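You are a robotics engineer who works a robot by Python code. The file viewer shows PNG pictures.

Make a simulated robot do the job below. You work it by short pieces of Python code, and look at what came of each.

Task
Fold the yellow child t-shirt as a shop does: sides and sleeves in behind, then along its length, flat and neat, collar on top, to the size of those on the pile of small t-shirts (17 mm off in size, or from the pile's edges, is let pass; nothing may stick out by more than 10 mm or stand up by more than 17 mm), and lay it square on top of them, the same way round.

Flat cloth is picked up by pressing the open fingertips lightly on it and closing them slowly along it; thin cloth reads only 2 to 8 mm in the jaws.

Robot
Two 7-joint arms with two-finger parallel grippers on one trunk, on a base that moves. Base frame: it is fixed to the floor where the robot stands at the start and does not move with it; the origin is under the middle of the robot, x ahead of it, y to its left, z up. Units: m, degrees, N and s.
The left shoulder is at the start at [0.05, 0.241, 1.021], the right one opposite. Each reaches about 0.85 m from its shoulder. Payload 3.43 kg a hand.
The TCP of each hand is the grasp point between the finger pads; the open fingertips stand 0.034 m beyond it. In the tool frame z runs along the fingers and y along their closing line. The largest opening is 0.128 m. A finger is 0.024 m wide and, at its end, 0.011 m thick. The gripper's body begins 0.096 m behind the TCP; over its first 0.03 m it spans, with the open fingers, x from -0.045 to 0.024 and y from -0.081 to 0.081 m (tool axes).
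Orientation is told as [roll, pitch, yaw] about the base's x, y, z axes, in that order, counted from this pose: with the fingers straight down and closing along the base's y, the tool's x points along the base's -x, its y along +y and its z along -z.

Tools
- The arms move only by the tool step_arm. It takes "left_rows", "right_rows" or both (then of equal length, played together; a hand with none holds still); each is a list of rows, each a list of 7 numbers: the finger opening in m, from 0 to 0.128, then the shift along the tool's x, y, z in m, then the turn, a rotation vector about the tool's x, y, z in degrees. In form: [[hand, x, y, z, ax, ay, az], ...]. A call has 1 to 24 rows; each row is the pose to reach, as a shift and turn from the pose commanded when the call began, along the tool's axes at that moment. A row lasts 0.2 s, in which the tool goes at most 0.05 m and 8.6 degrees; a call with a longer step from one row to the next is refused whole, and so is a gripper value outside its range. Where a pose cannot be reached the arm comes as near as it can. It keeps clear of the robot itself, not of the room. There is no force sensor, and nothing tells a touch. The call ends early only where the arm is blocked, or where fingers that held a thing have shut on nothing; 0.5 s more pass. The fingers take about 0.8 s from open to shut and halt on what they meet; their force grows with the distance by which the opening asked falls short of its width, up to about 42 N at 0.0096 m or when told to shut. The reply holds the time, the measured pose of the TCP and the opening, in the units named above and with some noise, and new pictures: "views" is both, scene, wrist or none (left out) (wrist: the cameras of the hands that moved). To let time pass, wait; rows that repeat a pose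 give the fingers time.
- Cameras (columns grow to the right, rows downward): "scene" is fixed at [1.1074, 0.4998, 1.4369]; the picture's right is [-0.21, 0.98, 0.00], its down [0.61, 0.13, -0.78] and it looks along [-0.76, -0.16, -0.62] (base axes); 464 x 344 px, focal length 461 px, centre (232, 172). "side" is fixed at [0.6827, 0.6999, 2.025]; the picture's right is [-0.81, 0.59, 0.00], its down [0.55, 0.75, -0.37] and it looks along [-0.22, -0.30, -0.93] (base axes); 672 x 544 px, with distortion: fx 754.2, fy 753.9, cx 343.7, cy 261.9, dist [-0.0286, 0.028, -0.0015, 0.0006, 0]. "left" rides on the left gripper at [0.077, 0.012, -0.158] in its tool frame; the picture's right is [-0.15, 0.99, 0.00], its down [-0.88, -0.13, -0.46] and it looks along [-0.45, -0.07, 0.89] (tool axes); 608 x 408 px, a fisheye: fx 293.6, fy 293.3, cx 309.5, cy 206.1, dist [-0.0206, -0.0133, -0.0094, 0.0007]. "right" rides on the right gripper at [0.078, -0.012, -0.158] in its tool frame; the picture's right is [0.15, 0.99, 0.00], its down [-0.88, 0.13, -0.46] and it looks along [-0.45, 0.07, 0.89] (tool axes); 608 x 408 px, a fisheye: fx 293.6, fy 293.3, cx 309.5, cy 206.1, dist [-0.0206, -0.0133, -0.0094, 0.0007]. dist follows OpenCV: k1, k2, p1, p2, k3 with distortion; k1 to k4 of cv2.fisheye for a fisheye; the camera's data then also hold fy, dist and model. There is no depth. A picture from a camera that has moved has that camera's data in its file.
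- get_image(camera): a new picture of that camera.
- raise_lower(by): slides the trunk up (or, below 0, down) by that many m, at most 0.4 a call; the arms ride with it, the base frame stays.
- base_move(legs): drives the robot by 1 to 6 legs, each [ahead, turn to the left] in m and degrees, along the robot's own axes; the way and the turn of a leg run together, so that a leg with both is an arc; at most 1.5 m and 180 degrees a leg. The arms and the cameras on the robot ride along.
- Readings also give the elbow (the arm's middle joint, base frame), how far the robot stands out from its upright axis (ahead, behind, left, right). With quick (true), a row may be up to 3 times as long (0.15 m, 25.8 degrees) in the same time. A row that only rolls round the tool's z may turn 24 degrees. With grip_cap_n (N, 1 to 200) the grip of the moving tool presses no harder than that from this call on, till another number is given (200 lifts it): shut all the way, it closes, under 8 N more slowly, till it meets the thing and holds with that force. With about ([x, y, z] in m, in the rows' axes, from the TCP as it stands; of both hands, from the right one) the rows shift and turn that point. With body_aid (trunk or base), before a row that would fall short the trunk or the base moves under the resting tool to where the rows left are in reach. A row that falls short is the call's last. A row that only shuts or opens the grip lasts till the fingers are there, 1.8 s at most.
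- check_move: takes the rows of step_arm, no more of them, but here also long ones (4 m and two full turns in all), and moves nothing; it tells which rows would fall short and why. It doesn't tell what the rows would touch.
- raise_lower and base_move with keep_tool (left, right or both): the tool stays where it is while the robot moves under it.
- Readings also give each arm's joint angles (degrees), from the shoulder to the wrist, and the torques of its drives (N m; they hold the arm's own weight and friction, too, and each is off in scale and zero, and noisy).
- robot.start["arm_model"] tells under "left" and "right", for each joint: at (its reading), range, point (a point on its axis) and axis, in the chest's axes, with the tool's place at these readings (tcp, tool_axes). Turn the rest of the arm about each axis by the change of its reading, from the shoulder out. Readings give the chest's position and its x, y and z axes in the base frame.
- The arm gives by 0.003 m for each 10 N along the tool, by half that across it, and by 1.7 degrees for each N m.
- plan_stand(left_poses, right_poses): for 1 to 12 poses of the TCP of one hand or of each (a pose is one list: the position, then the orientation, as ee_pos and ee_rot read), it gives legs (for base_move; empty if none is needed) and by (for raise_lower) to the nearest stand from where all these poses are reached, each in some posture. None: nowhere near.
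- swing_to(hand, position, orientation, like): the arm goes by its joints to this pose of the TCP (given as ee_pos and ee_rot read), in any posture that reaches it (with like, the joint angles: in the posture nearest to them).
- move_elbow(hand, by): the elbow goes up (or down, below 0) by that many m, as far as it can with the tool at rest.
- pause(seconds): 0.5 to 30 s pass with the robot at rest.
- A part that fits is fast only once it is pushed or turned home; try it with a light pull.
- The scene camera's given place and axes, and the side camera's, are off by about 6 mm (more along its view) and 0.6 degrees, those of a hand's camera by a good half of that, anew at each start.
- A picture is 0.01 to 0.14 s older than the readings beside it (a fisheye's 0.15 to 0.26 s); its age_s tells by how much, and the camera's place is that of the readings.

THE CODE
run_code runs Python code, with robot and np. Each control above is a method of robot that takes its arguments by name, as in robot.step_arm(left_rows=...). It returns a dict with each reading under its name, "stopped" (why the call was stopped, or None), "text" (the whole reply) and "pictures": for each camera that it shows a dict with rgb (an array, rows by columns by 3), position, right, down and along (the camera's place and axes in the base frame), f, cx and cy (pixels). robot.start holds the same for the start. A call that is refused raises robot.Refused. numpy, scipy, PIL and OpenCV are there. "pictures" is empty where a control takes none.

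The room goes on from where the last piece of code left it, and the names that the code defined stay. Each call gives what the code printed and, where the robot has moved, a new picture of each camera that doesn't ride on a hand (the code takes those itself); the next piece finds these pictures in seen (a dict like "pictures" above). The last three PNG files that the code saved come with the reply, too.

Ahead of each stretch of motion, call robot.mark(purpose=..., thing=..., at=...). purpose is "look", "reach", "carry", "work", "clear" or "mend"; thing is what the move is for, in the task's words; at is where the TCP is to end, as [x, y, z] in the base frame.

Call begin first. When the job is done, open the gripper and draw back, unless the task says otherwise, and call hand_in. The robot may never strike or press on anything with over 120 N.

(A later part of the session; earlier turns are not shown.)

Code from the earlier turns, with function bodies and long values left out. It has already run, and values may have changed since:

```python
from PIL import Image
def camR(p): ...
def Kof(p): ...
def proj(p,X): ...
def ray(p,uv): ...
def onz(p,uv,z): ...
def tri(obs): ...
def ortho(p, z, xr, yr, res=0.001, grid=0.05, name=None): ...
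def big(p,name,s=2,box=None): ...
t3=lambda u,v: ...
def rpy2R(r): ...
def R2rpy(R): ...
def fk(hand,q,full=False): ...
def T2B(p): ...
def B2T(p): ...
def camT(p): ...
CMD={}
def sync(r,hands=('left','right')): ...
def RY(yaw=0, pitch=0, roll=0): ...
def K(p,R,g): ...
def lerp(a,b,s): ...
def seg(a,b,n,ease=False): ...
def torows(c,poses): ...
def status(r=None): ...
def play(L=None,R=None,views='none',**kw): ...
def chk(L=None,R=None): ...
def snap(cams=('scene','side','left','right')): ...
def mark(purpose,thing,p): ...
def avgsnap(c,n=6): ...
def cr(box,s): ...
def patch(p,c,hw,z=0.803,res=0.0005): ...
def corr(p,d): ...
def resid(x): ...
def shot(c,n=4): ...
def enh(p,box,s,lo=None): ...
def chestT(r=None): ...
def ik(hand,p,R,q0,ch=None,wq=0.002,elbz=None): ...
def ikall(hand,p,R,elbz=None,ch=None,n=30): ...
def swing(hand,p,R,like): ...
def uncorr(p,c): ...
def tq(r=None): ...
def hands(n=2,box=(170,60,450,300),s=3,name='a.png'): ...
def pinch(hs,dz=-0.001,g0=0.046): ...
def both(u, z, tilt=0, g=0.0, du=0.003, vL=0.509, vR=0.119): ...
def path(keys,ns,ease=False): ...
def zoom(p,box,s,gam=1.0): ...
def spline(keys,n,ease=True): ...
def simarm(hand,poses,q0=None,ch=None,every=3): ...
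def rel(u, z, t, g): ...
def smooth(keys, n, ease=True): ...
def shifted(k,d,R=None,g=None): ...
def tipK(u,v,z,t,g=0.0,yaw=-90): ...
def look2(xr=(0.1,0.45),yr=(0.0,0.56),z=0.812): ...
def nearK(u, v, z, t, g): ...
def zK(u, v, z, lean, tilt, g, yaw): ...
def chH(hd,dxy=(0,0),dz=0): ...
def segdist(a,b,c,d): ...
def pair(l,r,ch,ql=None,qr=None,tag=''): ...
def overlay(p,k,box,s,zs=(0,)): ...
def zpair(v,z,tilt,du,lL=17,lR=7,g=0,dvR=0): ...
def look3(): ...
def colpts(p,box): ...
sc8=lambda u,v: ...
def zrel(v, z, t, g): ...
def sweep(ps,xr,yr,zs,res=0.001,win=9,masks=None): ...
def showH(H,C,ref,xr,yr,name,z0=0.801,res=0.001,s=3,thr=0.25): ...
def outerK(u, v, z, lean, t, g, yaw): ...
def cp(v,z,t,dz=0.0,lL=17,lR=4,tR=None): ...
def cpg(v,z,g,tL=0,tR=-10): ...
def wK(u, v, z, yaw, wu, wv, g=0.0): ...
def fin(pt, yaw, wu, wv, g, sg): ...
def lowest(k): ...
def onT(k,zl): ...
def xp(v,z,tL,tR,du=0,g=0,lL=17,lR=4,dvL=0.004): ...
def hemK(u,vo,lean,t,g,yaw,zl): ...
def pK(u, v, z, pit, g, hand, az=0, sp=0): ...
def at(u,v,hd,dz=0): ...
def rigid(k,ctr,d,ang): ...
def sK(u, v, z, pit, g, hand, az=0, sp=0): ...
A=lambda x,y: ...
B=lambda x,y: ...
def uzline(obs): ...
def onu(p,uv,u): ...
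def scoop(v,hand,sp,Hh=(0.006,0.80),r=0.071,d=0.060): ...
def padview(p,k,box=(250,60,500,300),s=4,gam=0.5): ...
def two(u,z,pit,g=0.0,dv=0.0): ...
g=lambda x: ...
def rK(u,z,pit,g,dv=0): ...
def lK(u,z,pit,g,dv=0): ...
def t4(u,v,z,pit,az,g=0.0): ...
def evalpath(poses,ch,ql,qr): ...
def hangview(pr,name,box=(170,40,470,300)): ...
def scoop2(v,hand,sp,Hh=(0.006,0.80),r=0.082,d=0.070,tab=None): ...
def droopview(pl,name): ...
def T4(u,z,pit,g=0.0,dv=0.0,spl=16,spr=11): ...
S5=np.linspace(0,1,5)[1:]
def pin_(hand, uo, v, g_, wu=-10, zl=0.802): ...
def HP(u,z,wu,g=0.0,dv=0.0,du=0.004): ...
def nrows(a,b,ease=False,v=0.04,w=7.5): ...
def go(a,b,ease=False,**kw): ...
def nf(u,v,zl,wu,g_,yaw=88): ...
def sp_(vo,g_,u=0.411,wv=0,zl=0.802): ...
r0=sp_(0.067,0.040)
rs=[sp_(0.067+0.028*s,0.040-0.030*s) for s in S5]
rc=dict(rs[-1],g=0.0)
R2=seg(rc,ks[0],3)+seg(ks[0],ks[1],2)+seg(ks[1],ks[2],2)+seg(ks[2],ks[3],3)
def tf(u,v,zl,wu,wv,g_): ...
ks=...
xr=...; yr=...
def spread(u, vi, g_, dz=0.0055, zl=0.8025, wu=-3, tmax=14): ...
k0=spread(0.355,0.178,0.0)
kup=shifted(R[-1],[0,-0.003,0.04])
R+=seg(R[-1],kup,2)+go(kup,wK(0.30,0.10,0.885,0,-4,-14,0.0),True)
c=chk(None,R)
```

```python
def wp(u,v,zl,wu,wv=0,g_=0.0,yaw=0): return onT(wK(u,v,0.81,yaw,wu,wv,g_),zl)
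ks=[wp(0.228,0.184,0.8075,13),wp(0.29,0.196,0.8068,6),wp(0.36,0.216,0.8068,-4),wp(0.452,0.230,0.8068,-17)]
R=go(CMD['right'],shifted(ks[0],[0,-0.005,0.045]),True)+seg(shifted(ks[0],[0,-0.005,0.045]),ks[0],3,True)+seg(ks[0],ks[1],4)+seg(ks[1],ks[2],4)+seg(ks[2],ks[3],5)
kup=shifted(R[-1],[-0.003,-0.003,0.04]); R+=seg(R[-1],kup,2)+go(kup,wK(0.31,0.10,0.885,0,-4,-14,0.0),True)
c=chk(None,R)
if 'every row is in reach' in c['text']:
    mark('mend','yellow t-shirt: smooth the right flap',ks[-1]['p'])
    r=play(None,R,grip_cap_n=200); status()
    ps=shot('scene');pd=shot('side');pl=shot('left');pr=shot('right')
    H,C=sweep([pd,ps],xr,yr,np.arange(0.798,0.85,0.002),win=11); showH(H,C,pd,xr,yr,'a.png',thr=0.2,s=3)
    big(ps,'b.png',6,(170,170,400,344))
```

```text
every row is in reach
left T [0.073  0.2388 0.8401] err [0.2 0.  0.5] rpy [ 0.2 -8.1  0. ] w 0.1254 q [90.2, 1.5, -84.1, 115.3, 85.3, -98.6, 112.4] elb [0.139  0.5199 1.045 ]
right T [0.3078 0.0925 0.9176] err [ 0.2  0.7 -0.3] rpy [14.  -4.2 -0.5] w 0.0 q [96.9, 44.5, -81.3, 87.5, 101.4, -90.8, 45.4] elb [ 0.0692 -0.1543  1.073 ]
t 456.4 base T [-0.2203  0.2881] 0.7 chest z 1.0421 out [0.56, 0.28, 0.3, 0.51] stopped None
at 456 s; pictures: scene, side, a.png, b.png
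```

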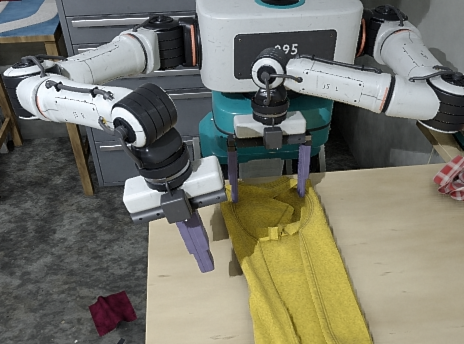

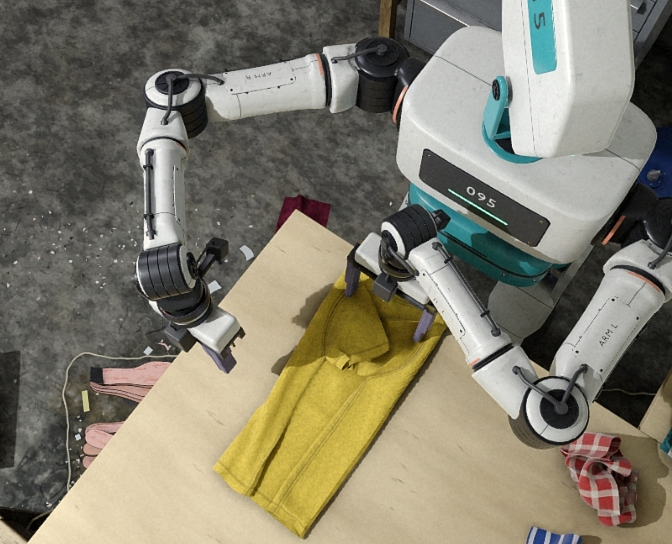

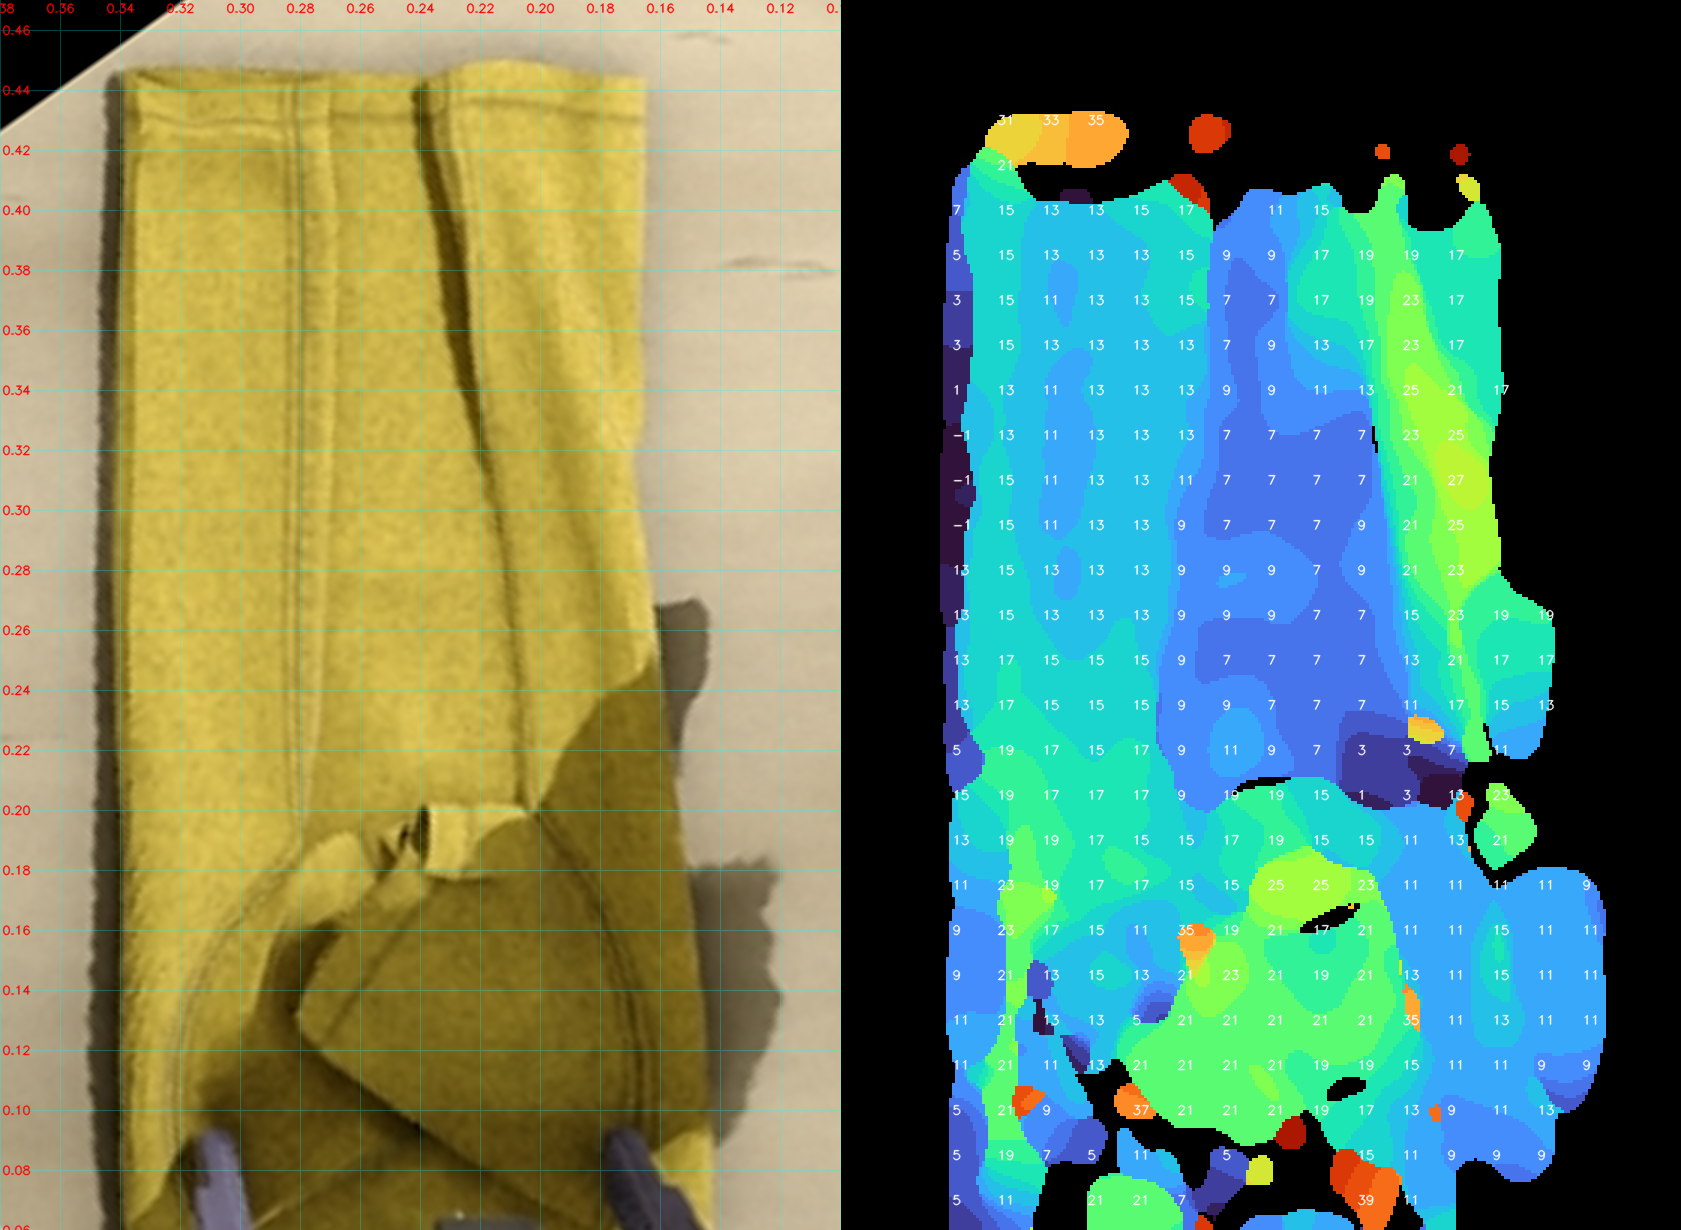

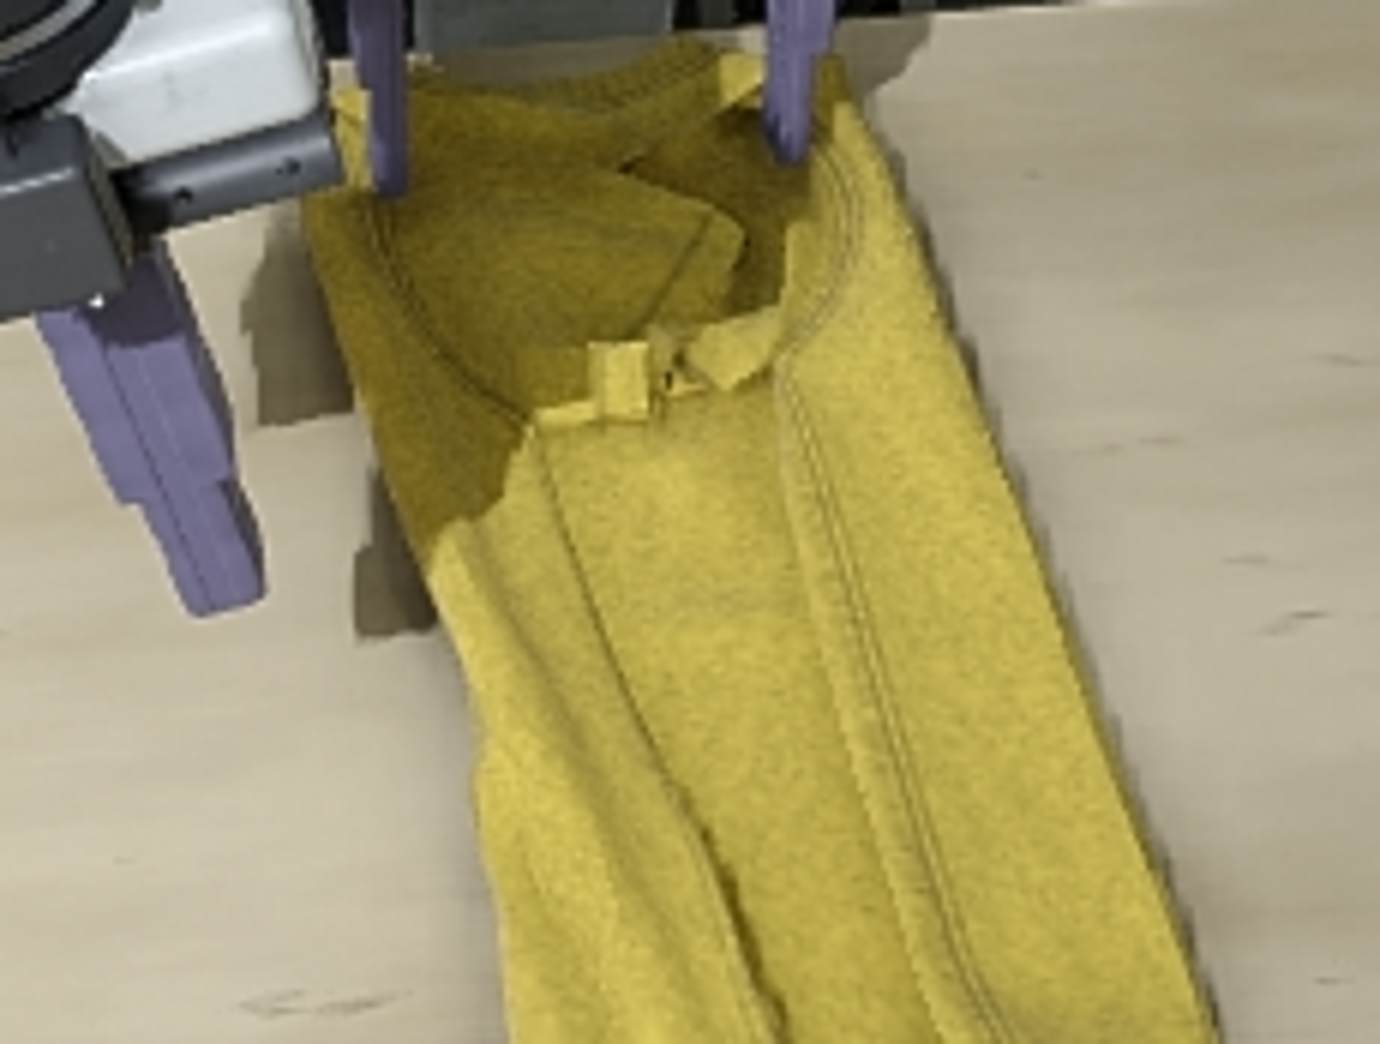

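```python
ks=[wp(0.222,0.166,0.8052,0,-3),wp(0.30,0.175,0.805,-8),wp(0.37,0.181,0.805,-12),wp(0.44,0.182,0.805,-16)]
ks[0]=wp(0.228,0.166,0.8052,8,-3)
R=go(CMD['right'],shifted(ks[0],[0,-0.005,0.045]),True)+seg(shifted(ks[0],[0,-0.005,0.045]),ks[0],3,True)+seg(ks[0],ks[1],5)+seg(ks[1],ks[2],4)+seg(ks[2],ks[3],4)
kup=shifted(R[-1],[-0.003,-0.003,0.035]); R+=seg(R[-1],kup,2)
hl=pK(0.385,0.315,0.875,-6,0.04,'left',0,9); hr=pK(0.385,0.185,0.875,-6,0.04,'right',0,9)
lup=shifted(CMD['left'],[0.005,0.005,0.05]); lm=wK(0.22,0.33,0.885,-45,-6,8,0.08)
L2=seg(CMD['left'],lup,2)+go(lup,lm)+go(lm,hl); R2=seg(kup,hr,len(L2),True)
c=chk(None,R); c2=chk([CMD['left']]*len(R)+L2,R+R2)
if 'every row is in reach' in c['text'] and 'every row is in reach' in c2['text']:
    mark('work','yellow t-shirt: press the right side fold flat',ks[-1]['p'])
    r=play(None,R,grip_cap_n=200)
    mark('reach','hem of the yellow t-shirt',hl['p'])
    r=play(L2,R2); status()
    ps=shot('scene');pd=shot('side');pl=shot('left');pr=shot('right')
    a=ortho(pd,0.812,(-0.01,0.48),(0.08,0.42),res=0.0005); b=ortho(pl,0.812,(-0.01,0.48),(0.08,0.42),res=0.0005); c_=ortho(pr,0.812,(-0.01,0.48),(0.08,0.42),res=0.0005)
    Image.fromarray(g(np.hstack([a,b,c_]))).resize((1940,932)).save('a.png')
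```

```text
every row is in reach
every row is in reach
left T [0.3815 0.3206 0.9081] err [ 0.   0.3 -0.3] rpy [  6.   -8.9 -91. ] w 0.0396 q [94.0, 6.8, -75.6, 52.7, 86.2, -93.7, -45.2] elb [0.1373 0.549  1.068 ]
right T [0.3822 0.18   0.9084] err [0.7 0.3 0. ] rpy [-6.2 -8.8 91.1] w 0.0403 q [98.1, 21.0, -85.2, 62.9, 95.7, -89.8, -47.4] elb [ 0.1279 -0.0433  1.085 ]
t 464.6 base T [-0.2203  0.2881] 0.7 chest z 1.0419 out [0.66, 0.28, 0.33, 0.4] stopped None
at 465 s; pictures: scene, side, a.png
```

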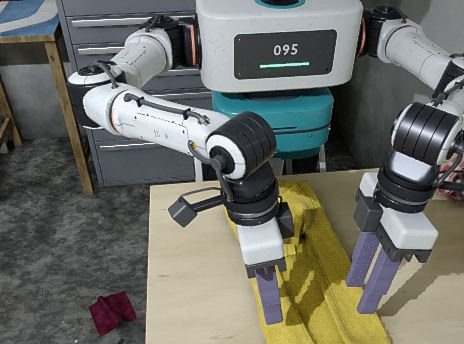

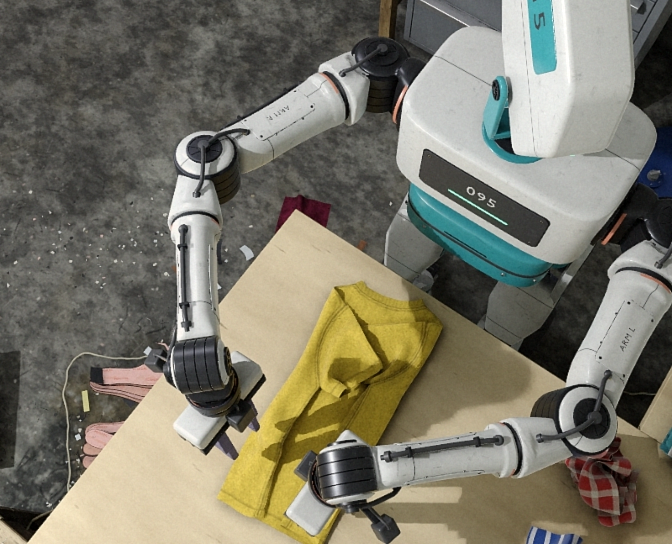

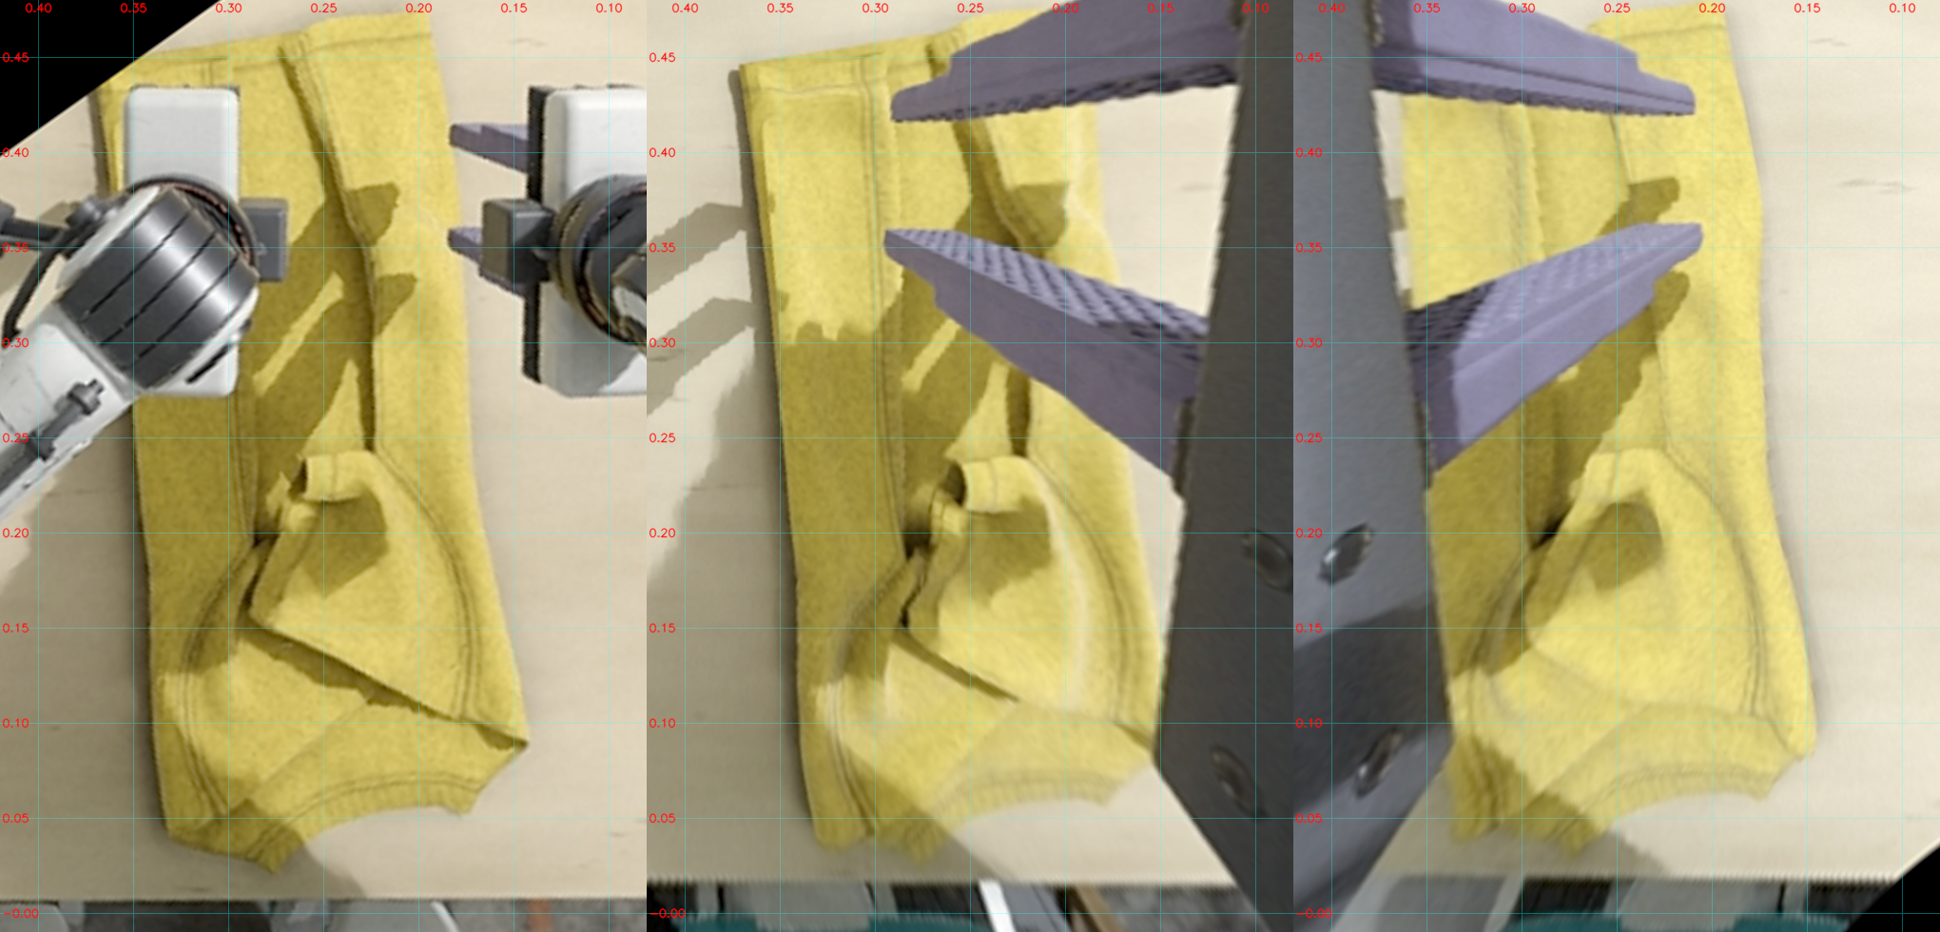

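```python
pl0=onT(wK(0.096,0.2445,0.81,15,0,0,0.126),0.802)
pr0=onT(wK(0.436,0.279,0.81,8,-18,-2.5,0.10),0.8042)
print([np.round(pr0['p']+pr0['R']@[0,s*0.055,0.034],4) for s in(-1,1)])
ul=shifted(pl0,[0,0,0.055]); ur=shifted(pr0,[-0.004,0,0.045])
lm=wK(0.24,0.34,0.89,-40,-4,8,0.09)
L=go(CMD['left'],lm)+go(lm,ul); rm=wK(0.40,0.18,0.885,45,-10,-6,0.07); R=seg(CMD['right'],rm,len(go(CMD['left'],lm))); R+=seg(rm,ur,len(L)-len(R))
L+=seg(ul,pl0,4,True); R+=seg(ur,pr0,4,True)
pl1=rigid(pl0,(0.096,0.2445),[0.078-0.096,0.24-0.2445,0],-15.5); pr1=rigid(pr0,(0.436,0.279),[0.002,0.243-0.279,0],-8)
L2=seg(pl0,pl1,8,True); R2=seg(pr0,pr1,8,True)
c=chk(L+L2,R+R2)
if 'every row is in reach' in c['text']:
    mark('mend','yellow t-shirt: pull the strip straight',pl1['p'])
    r=play(L,R,grip_cap_n=200); status(); r=play(L2,R2); status()
    ps=shot('scene');pd=shot('side');pl=shot('left');pr=shot('right')
    a=ortho(pd,0.812,(-0.01,0.48),(0.08,0.42),res=0.0005); b=ortho(pl,0.812,(-0.01,0.48),(0.08,0.42),res=0.0005); c_=ortho(pr,0.812,(-0.01,0.48),(0.08,0.42),res=0.0005)
    Image.fromarray(g(np.hstack([a,b,c_]))).resize((1940,932)).save('a.png')
```

```text
[array([0.4437, 0.2245, 0.808 ]), array([0.4283, 0.3335, 0.8079])]
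every row is in reach
left T [0.0963 0.2442 0.8385] err [ 0.3 -0.3  2.5] rpy [ 0.   0.1 14.9] w 0.1254 q [91.1, 5.4, -85.1, 107.7, 92.8, -94.3, 116.8] elb [0.1388 0.5411 1.05  ]
right T [0.4254 0.2777 0.841 ] err [-0.1  0.1  0.7] rpy [ -0.2 -18.1   8.2] w 0.1 q [93.6, 3.2, -92.4, 52.4, 81.8, -77.1, 42.9] elb [0.1441 0.0515 1.061 ]
t 468.8 base T [-0.2203  0.2881] 0.7 chest z 1.0424 out [0.67, 0.28, 0.31, 0.3] stopped None
left T [0.0792 0.2401 0.8385] err [1.2 0.1 2.5] rpy [ 0.1 -0.4 -0.2] w 0.1257 q [91.0, 3.9, -84.9, 110.0, 92.4, -94.7, 105.4] elb [0.1391 0.5325 1.05  ]
right T [0.4271 0.2433 0.8408] err [-0.3  0.3  0.5] rpy [  0.  -18.4  -0.1] w 0.1 q [94.6, 7.7, -94.4, 56.8, 81.7, -77.6, 51.2] elb [0.1434 0.0275 1.066 ]
t 470.8 base T [-0.2203  0.2881] 0.7 chest z 1.0424 out [0.67, 0.28, 0.3, 0.33] stopped None
at 471 s; pictures: scene, side, a.png
```

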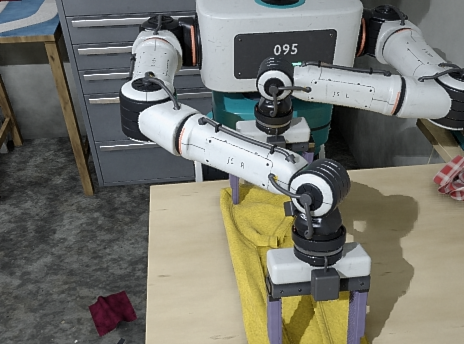

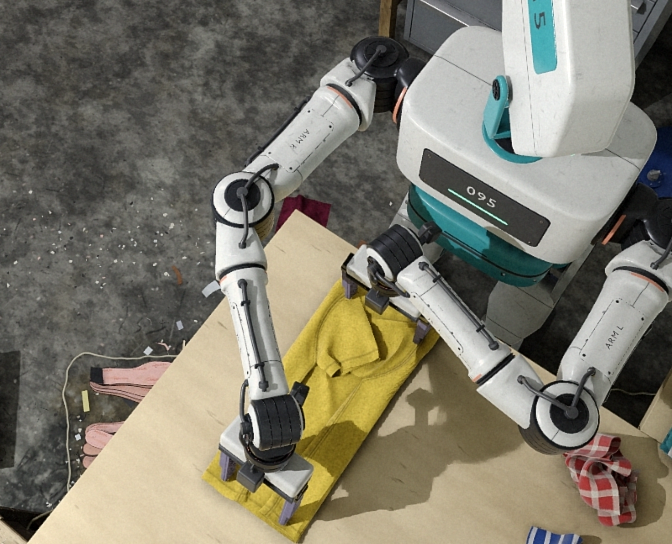

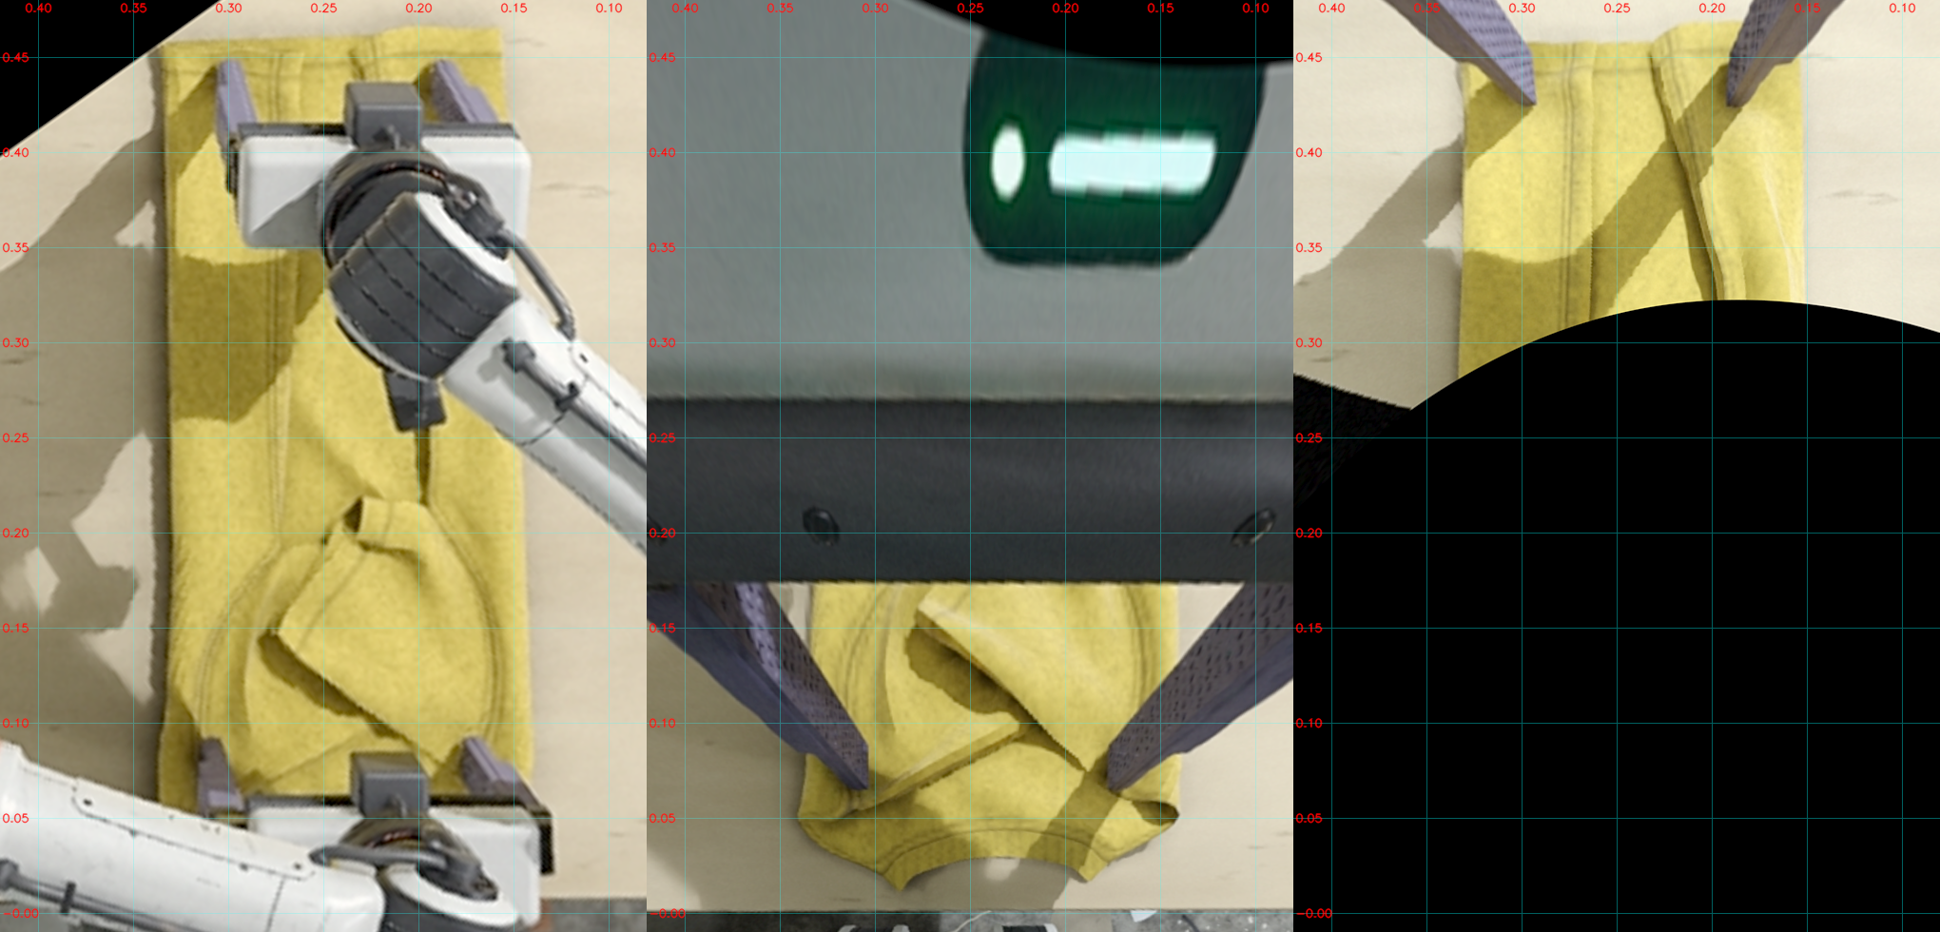

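```python
ka=shifted(CMD['left'],[0,0,0.0055]); kb=dict(ka,g=0.104); lup=shifted(kb,[0.005,0.005,0.05])
hl=pK(0.395,0.315,0.875,-6,0.04,'left',0,10); hr=pK(0.395,0.185,0.875,-6,0.04,'right',0,8)
lm=wK(0.22,0.34,0.885,-45,-6,8,0.08)
L=seg(CMD['left'],ka,1)+seg(ka,kb,3)+[kb]; R=[CMD['right']]*len(L)
L2=seg(kb,lup,2)+go(lup,lm)+go(lm,hl); rup=shifted(CMD['right'],[-0.005,0,0.045]); R2=seg(CMD['right'],rup,2)+seg(rup,hr,len(L2)-2,True)
c=chk(L+L2,R+R2)
if 'every row is in reach' in c['text']:
    mark('work','yellow t-shirt: draw the shoulder flaps in',kb['p'])
    r=play(L,R,grip_cap_n=200)
    mark('reach','hem of the yellow t-shirt',hl['p'])
    r=play(L2,R2)
    r=robot.base_move(legs=[[0.035,-3.5]]); sync(r); status()
    ps=shot('scene');pd=shot('side');pl=shot('left');pr=shot('right')
    a=ortho(pd,0.812,(-0.01,0.48),(0.08,0.42),res=0.0005); b=ortho(pl,0.812,(-0.01,0.48),(0.08,0.42),res=0.0005); c_=ortho(pr,0.812,(-0.01,0.48),(0.08,0.42),res=0.0005)
    Image.fromarray(g(np.hstack([a,b,c_]))).resize((1940,932)).save('a.png')
    xr2=(-0.01,0.30); H,C=sweep([pd,pl,pr],xr2,yr,np.arange(0.798,0.85,0.002),win=11); showH(H,C,pd,xr2,yr,'b.png',thr=0.2,s=3)
```

```text
every row is in reach
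Traceback (most recent call last):
  File "code164", line 11, in <module>
    r=play(L2,R2)
  File "code7", line 42, in play
    r=robot.step_arm(**a,views=views if i+sz>=n else 'none',**kw); S['last']=r
Refused: row 7 steps farther than a row can; nothing moved
at 478 s; pictures: scene, side
```

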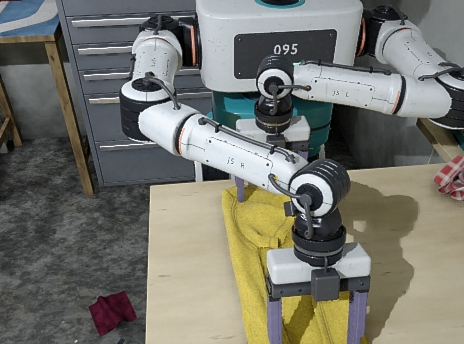

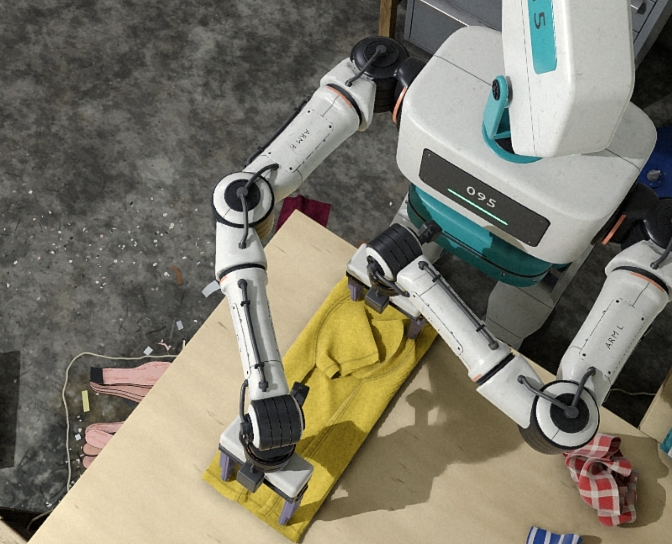

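```python
L2=seg(kb,lup,2)+go(lup,lm,w=7)+go(lm,hl,w=7); R2=seg(CMD['right'],rup,2)+seg(rup,hr,len(L2)-2)
r=play(L2,R2)
r=robot.base_move(legs=[[0.035,-3.5]]); sync(r); status()
ps=shot('scene');pd=shot('side');pl=shot('left');pr=shot('right')
a=ortho(pd,0.812,(-0.01,0.48),(0.08,0.42),res=0.0005); b=ortho(pl,0.812,(-0.01,0.48),(0.08,0.42),res=0.0005); c_=ortho(pr,0.812,(-0.01,0.48),(0.08,0.42),res=0.0005)
Image.fromarray(g(np.hstack([a,b,c_]))).resize((1940,932)).save('a.png')
xr2=(-0.01,0.30); H,C=sweep([pd,pl,pr],xr2,yr,np.arange(0.798,0.85,0.002),win=11); showH(H,C,pd,xr2,yr,'b.png',thr=0.2,s=3)
```

```text
left T [0.4276 0.2842 0.9079] err [0. 0. 0.] rpy [  6.   -9.8 -94.5] w 0.0396 q [94.2, 5.6, -75.6, 48.7, 86.7, -92.8, -48.0] elb [0.1868 0.5206 1.07  ]
right T [0.4191 0.1438 0.9079] err [0. 0. 0.] rpy [-6.2 -8.1 87.2] w 0.0403 q [98.8, 19.0, -86.6, 59.1, 96.0, -89.6, -48.7] elb [ 0.1465 -0.0538  1.089 ]
t 483.0 base T [-0.1818  0.2883] -2.6 chest z 1.0422 out [0.67, 0.28, 0.32, 0.39] stopped None
at 483 s; pictures: scene, side, a.png, b.png
```

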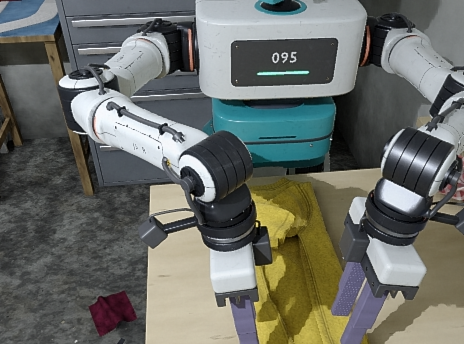

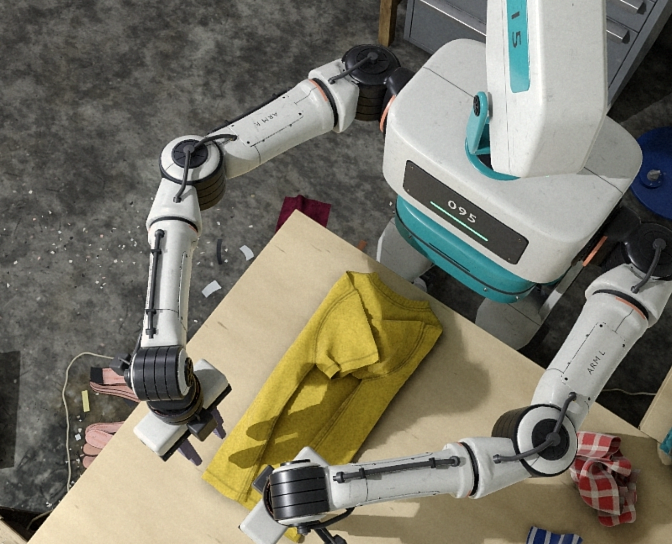

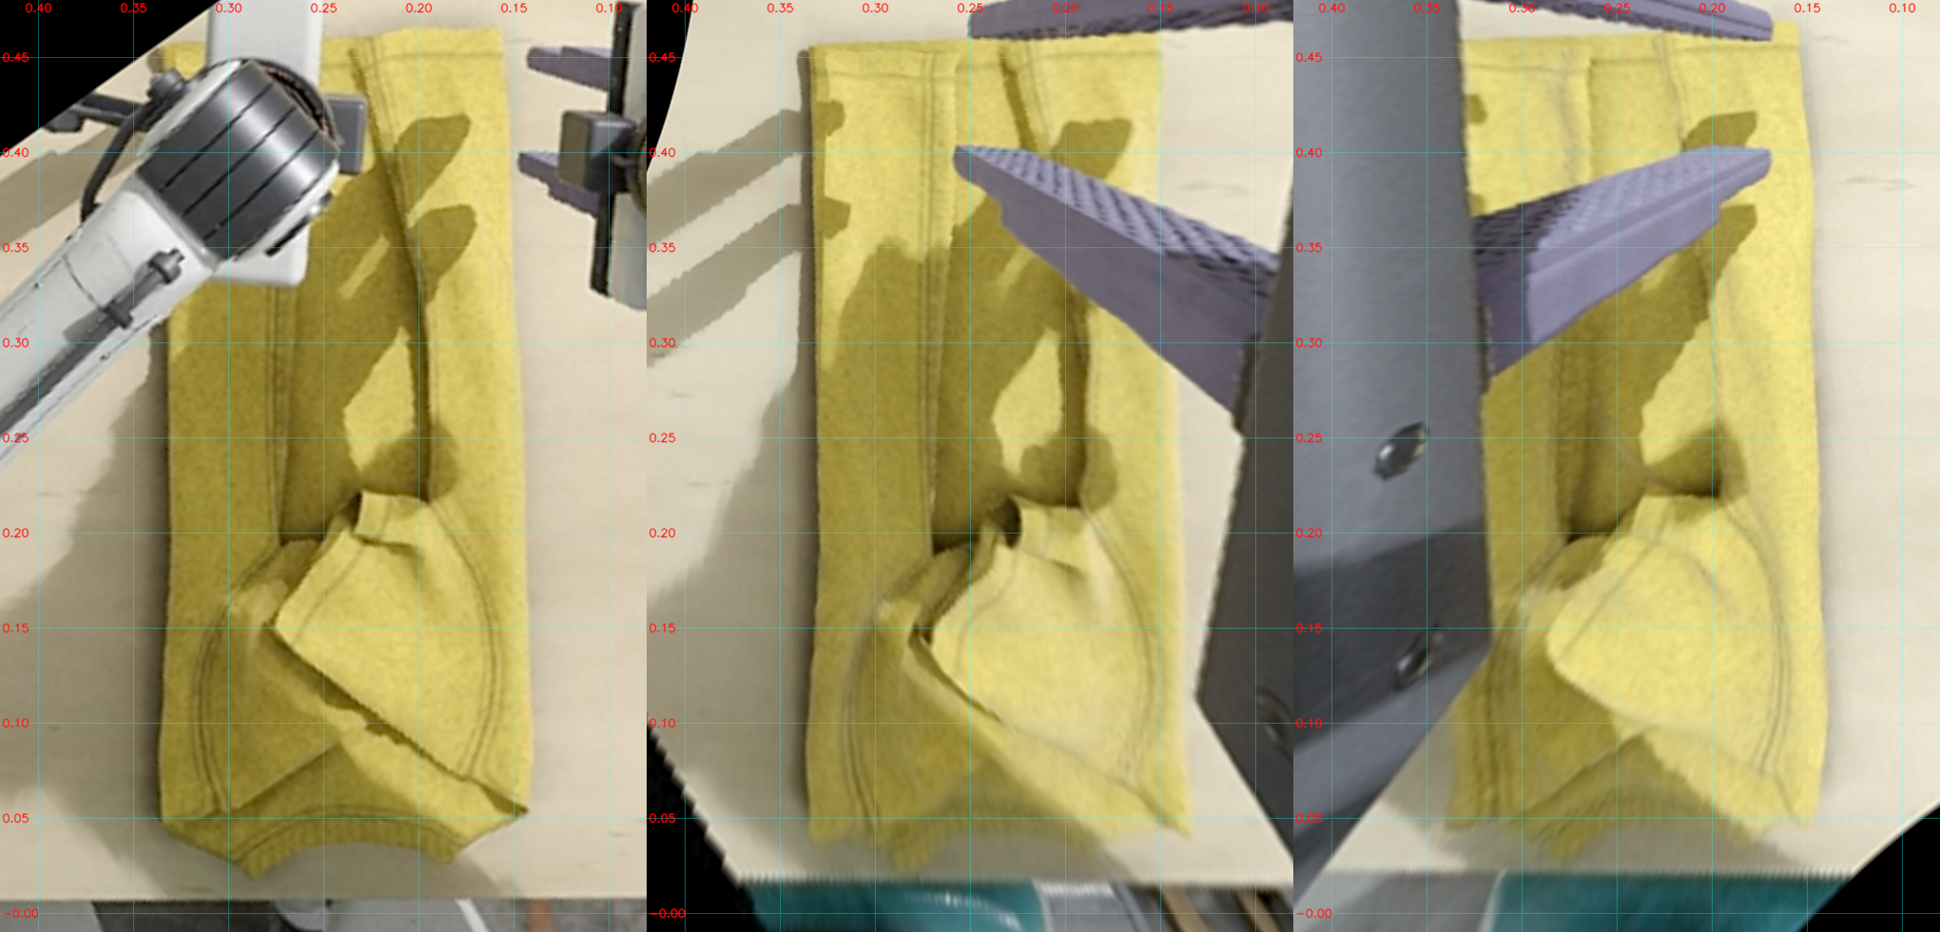

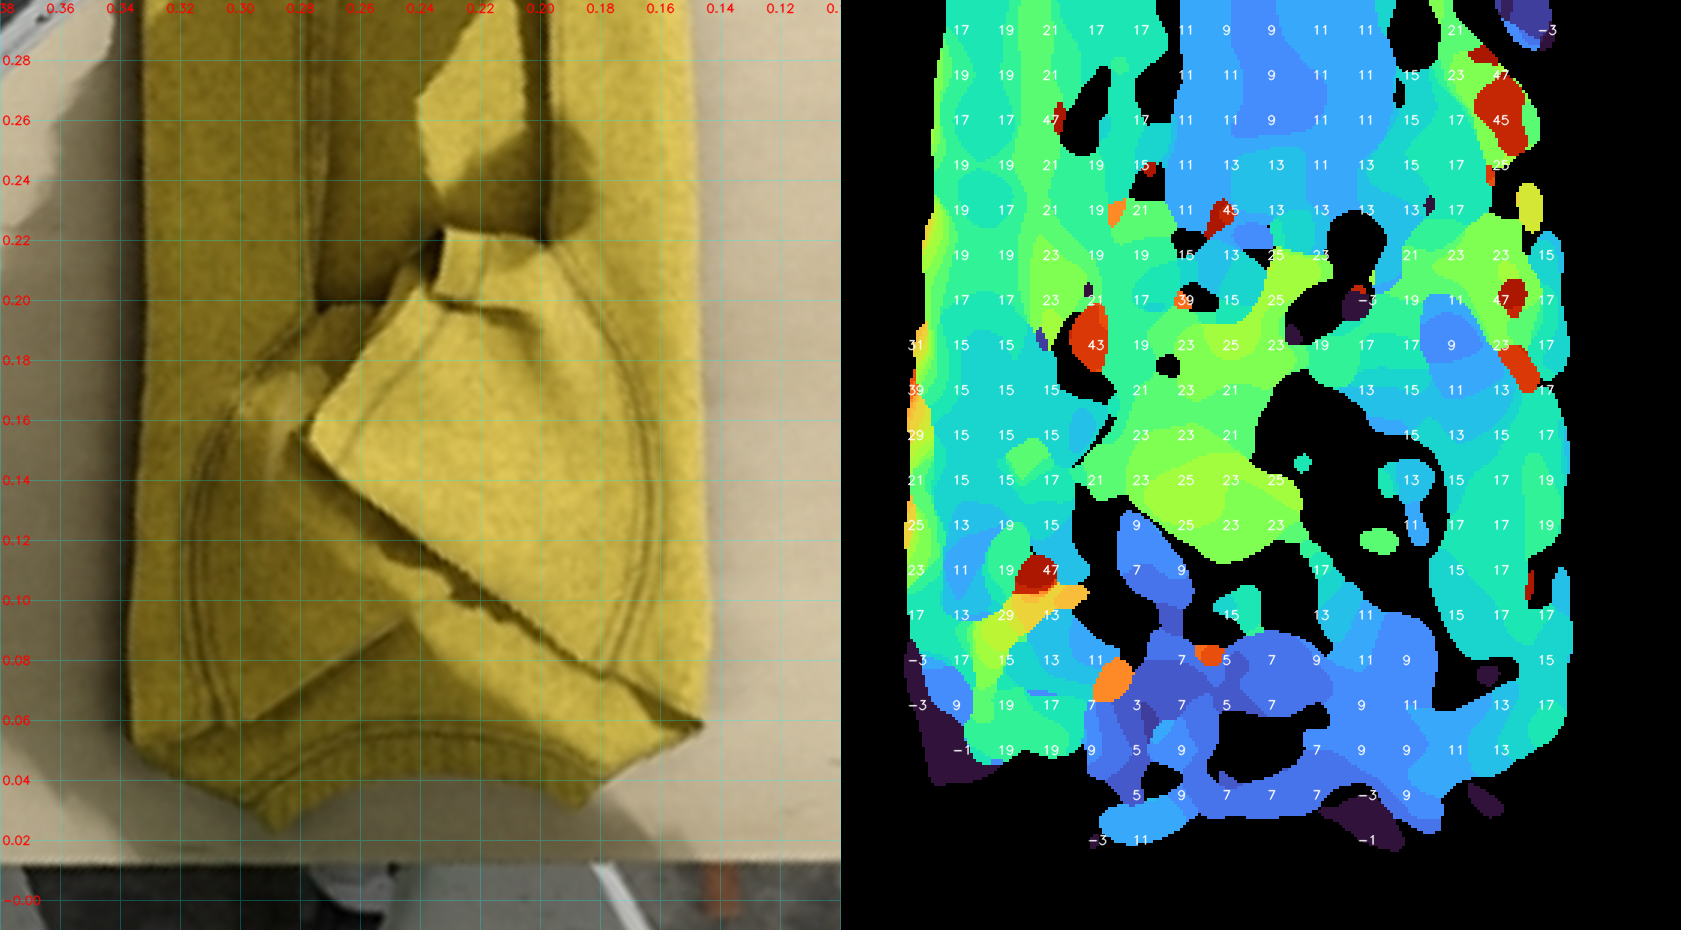

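```python
SP={'left':13,'right':6}; VV={'left':0.294,'right':0.192}
def hp_(hand,uo,g_,pit,zl=0.8018):
    k=pK(uo-g_/2,VV[hand],0.81,pit,g_,hand,0,SP[hand]); return onT(k,zl)
l0=hp_('left',0.470,0.038,2); r0=hp_('right',0.475,0.040,2)
ls=[hp_('left',0.470-0.027*s,0.038-0.027*s,2+2*s) for s in S5]; rs=[hp_('right',0.475-0.029*s,0.040-0.029*s,2+2*s) for s in S5]
L,R=path([(shifted(l0,[-0.008,0,0.03]),shifted(r0,[-0.008,0,0.03])),(l0,r0)],[3,3],True); L+=ls; R+=rs
lc=dict(ls[-1],g=0.0); rc=dict(rs[-1],g=0.0)
def HF(u,z,pit,g=0.0,dv=0.0,du=0.0015): return pK(u-du,VV['left']-0.001+dv,z,pit,g,'left',0,SP['left']),pK(u+du,VV['right']+0.001+dv,z,pit,g,'right',0,SP['right'])
lu,ru=HF(0.412,0.852,4)
c=chk(L+[lc]+seg(lc,lu,3),R+[rc]+seg(rc,ru,3))
if 'every row is in reach' in c['text']:
    mark('work','hem of the yellow t-shirt: fold over the collar',lc['p'])
    r=play(L,R,grip_cap_n=200); r=play([lc],[rc],grip_cap_n=10); status()
    r=play(seg(lc,lu,4,True),seg(rc,ru,4,True)); status()
    ps=shot('scene');pd=shot('side');pl=shot('left');pr=shot('right')
    Image.fromarray(np.hstack([zoom(pl,(180,60,420,300),4,0.7),zoom(pr,(200,60,440,300),4,0.7)])).save('c.png'); big(pd,'b.png',5,(170,350,400,544))
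```

```text
right hand would fall short: row 3, 4, 5, 6, 7, 8, 9, 10, 11 (row 3: the arm is stretched; short by 0.004 m and 1.0 degrees; another posture of the arm reaches the last pose; with body_aid the robot looks for a place from which the rows are in reach)
at 483 s; pictures: scene, side
```

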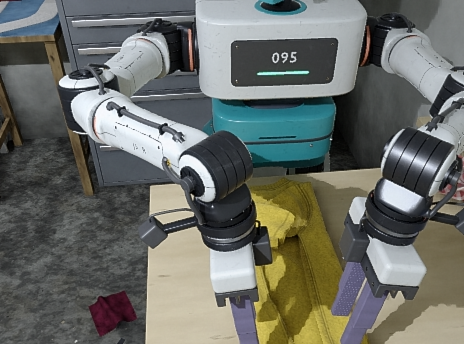

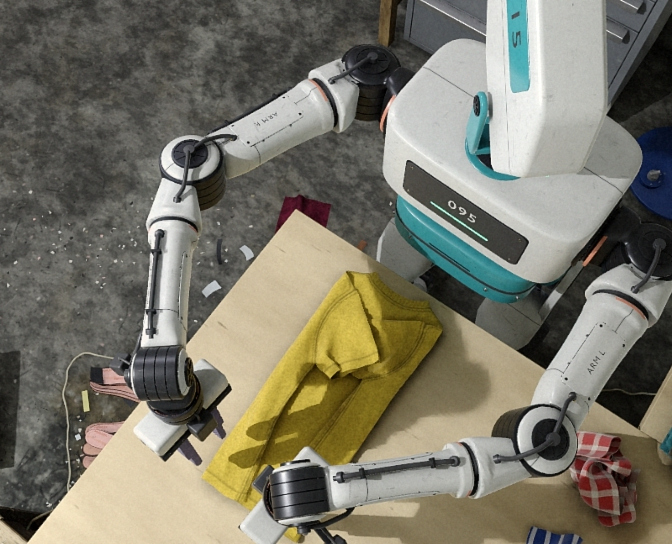

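```python
SP={'left':12,'right':12}; VV={'left':0.294,'right':0.194}
l0=hp_('left',0.470,0.038,2); r0=hp_('right',0.473,0.038,1)
ls=[hp_('left',0.470-0.027*s,0.038-0.027*s,2+2*s) for s in S5]; rs=[hp_('right',0.473-0.027*s,0.038-0.027*s,1+2*s) for s in S5]
L,R=path([(shifted(l0,[-0.01,0,0.03]),shifted(r0,[-0.01,0,0.03])),(l0,r0)],[3,3],True); L+=ls; R+=rs
lc=dict(ls[-1],g=0.0); rc=dict(rs[-1],g=0.0)
lu,ru=HF(0.412,0.852,4)
c=chk(L+[lc]+seg(lc,lu,3),R+[rc]+seg(rc,ru,3))
if 'every row is in reach' in c['text']:
    mark('work','hem of the yellow t-shirt: fold over the collar',lc['p'])
    r=play(L,R,grip_cap_n=200); r=play([lc],[rc],grip_cap_n=10); status()
    r=play(seg(lc,lu,4,True),seg(rc,ru,4,True)); status()
    ps=shot('scene');pd=shot('side');pl=shot('left');pr=shot('right')
    Image.fromarray(np.hstack([zoom(pl,(180,60,420,300),4,0.7),zoom(pr,(200,60,440,300),4,0.7)])).save('c.png'); big(pd,'b.png',5,(170,350,400,544))
```

```text
every row is in reach
left T [0.4396 0.3009 0.8405] err [-0.3 -0.2  1.9] rpy [ -4.1 -12.  -89.3] w 0.0063 q [89.4, -2.5, -74.1, 24.4, 87.7, -93.6, -59.9] elb [0.1847 0.477  1.044 ]
right T [0.4418 0.1866 0.8394] err [-0.5 -0.3  1. ] rpy [  3.  -12.1  89.4] w 0.005 q [91.8, -1.6, -85.1, 20.7, 98.5, -92.0, -69.6] elb [0.1647 0.0562 1.053 ]
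t 486.9 base T [-0.1815  0.2883] -2.6 chest z 1.0419 out [0.7, 0.28, 0.29, 0.29] stopped None
left T [0.4133 0.3007 0.8859] err [0.5 0.6 0.7] rpy [ -4.2 -12.  -89.2] w 0.0059 q [90.9, 5.0, -71.6, 42.1, 88.7, -98.4, -48.9] elb [0.1877 0.5171 1.053 ]
right T [0.4155 0.1879 0.8855] err [-0.3 -0.   0.3] rpy [  4.  -11.9  89.1] w 0.005 q [94.9, 6.6, -82.6, 38.5, 99.2, -96.1, -58.7] elb [0.1623 0.0116 1.071 ]
t 488.3 base T [-0.1815  0.2883] -2.6 chest z 1.0419 out [0.68, 0.28, 0.32, 0.32] stopped None
at 488 s; pictures: scene, side, c.png, b.png
```

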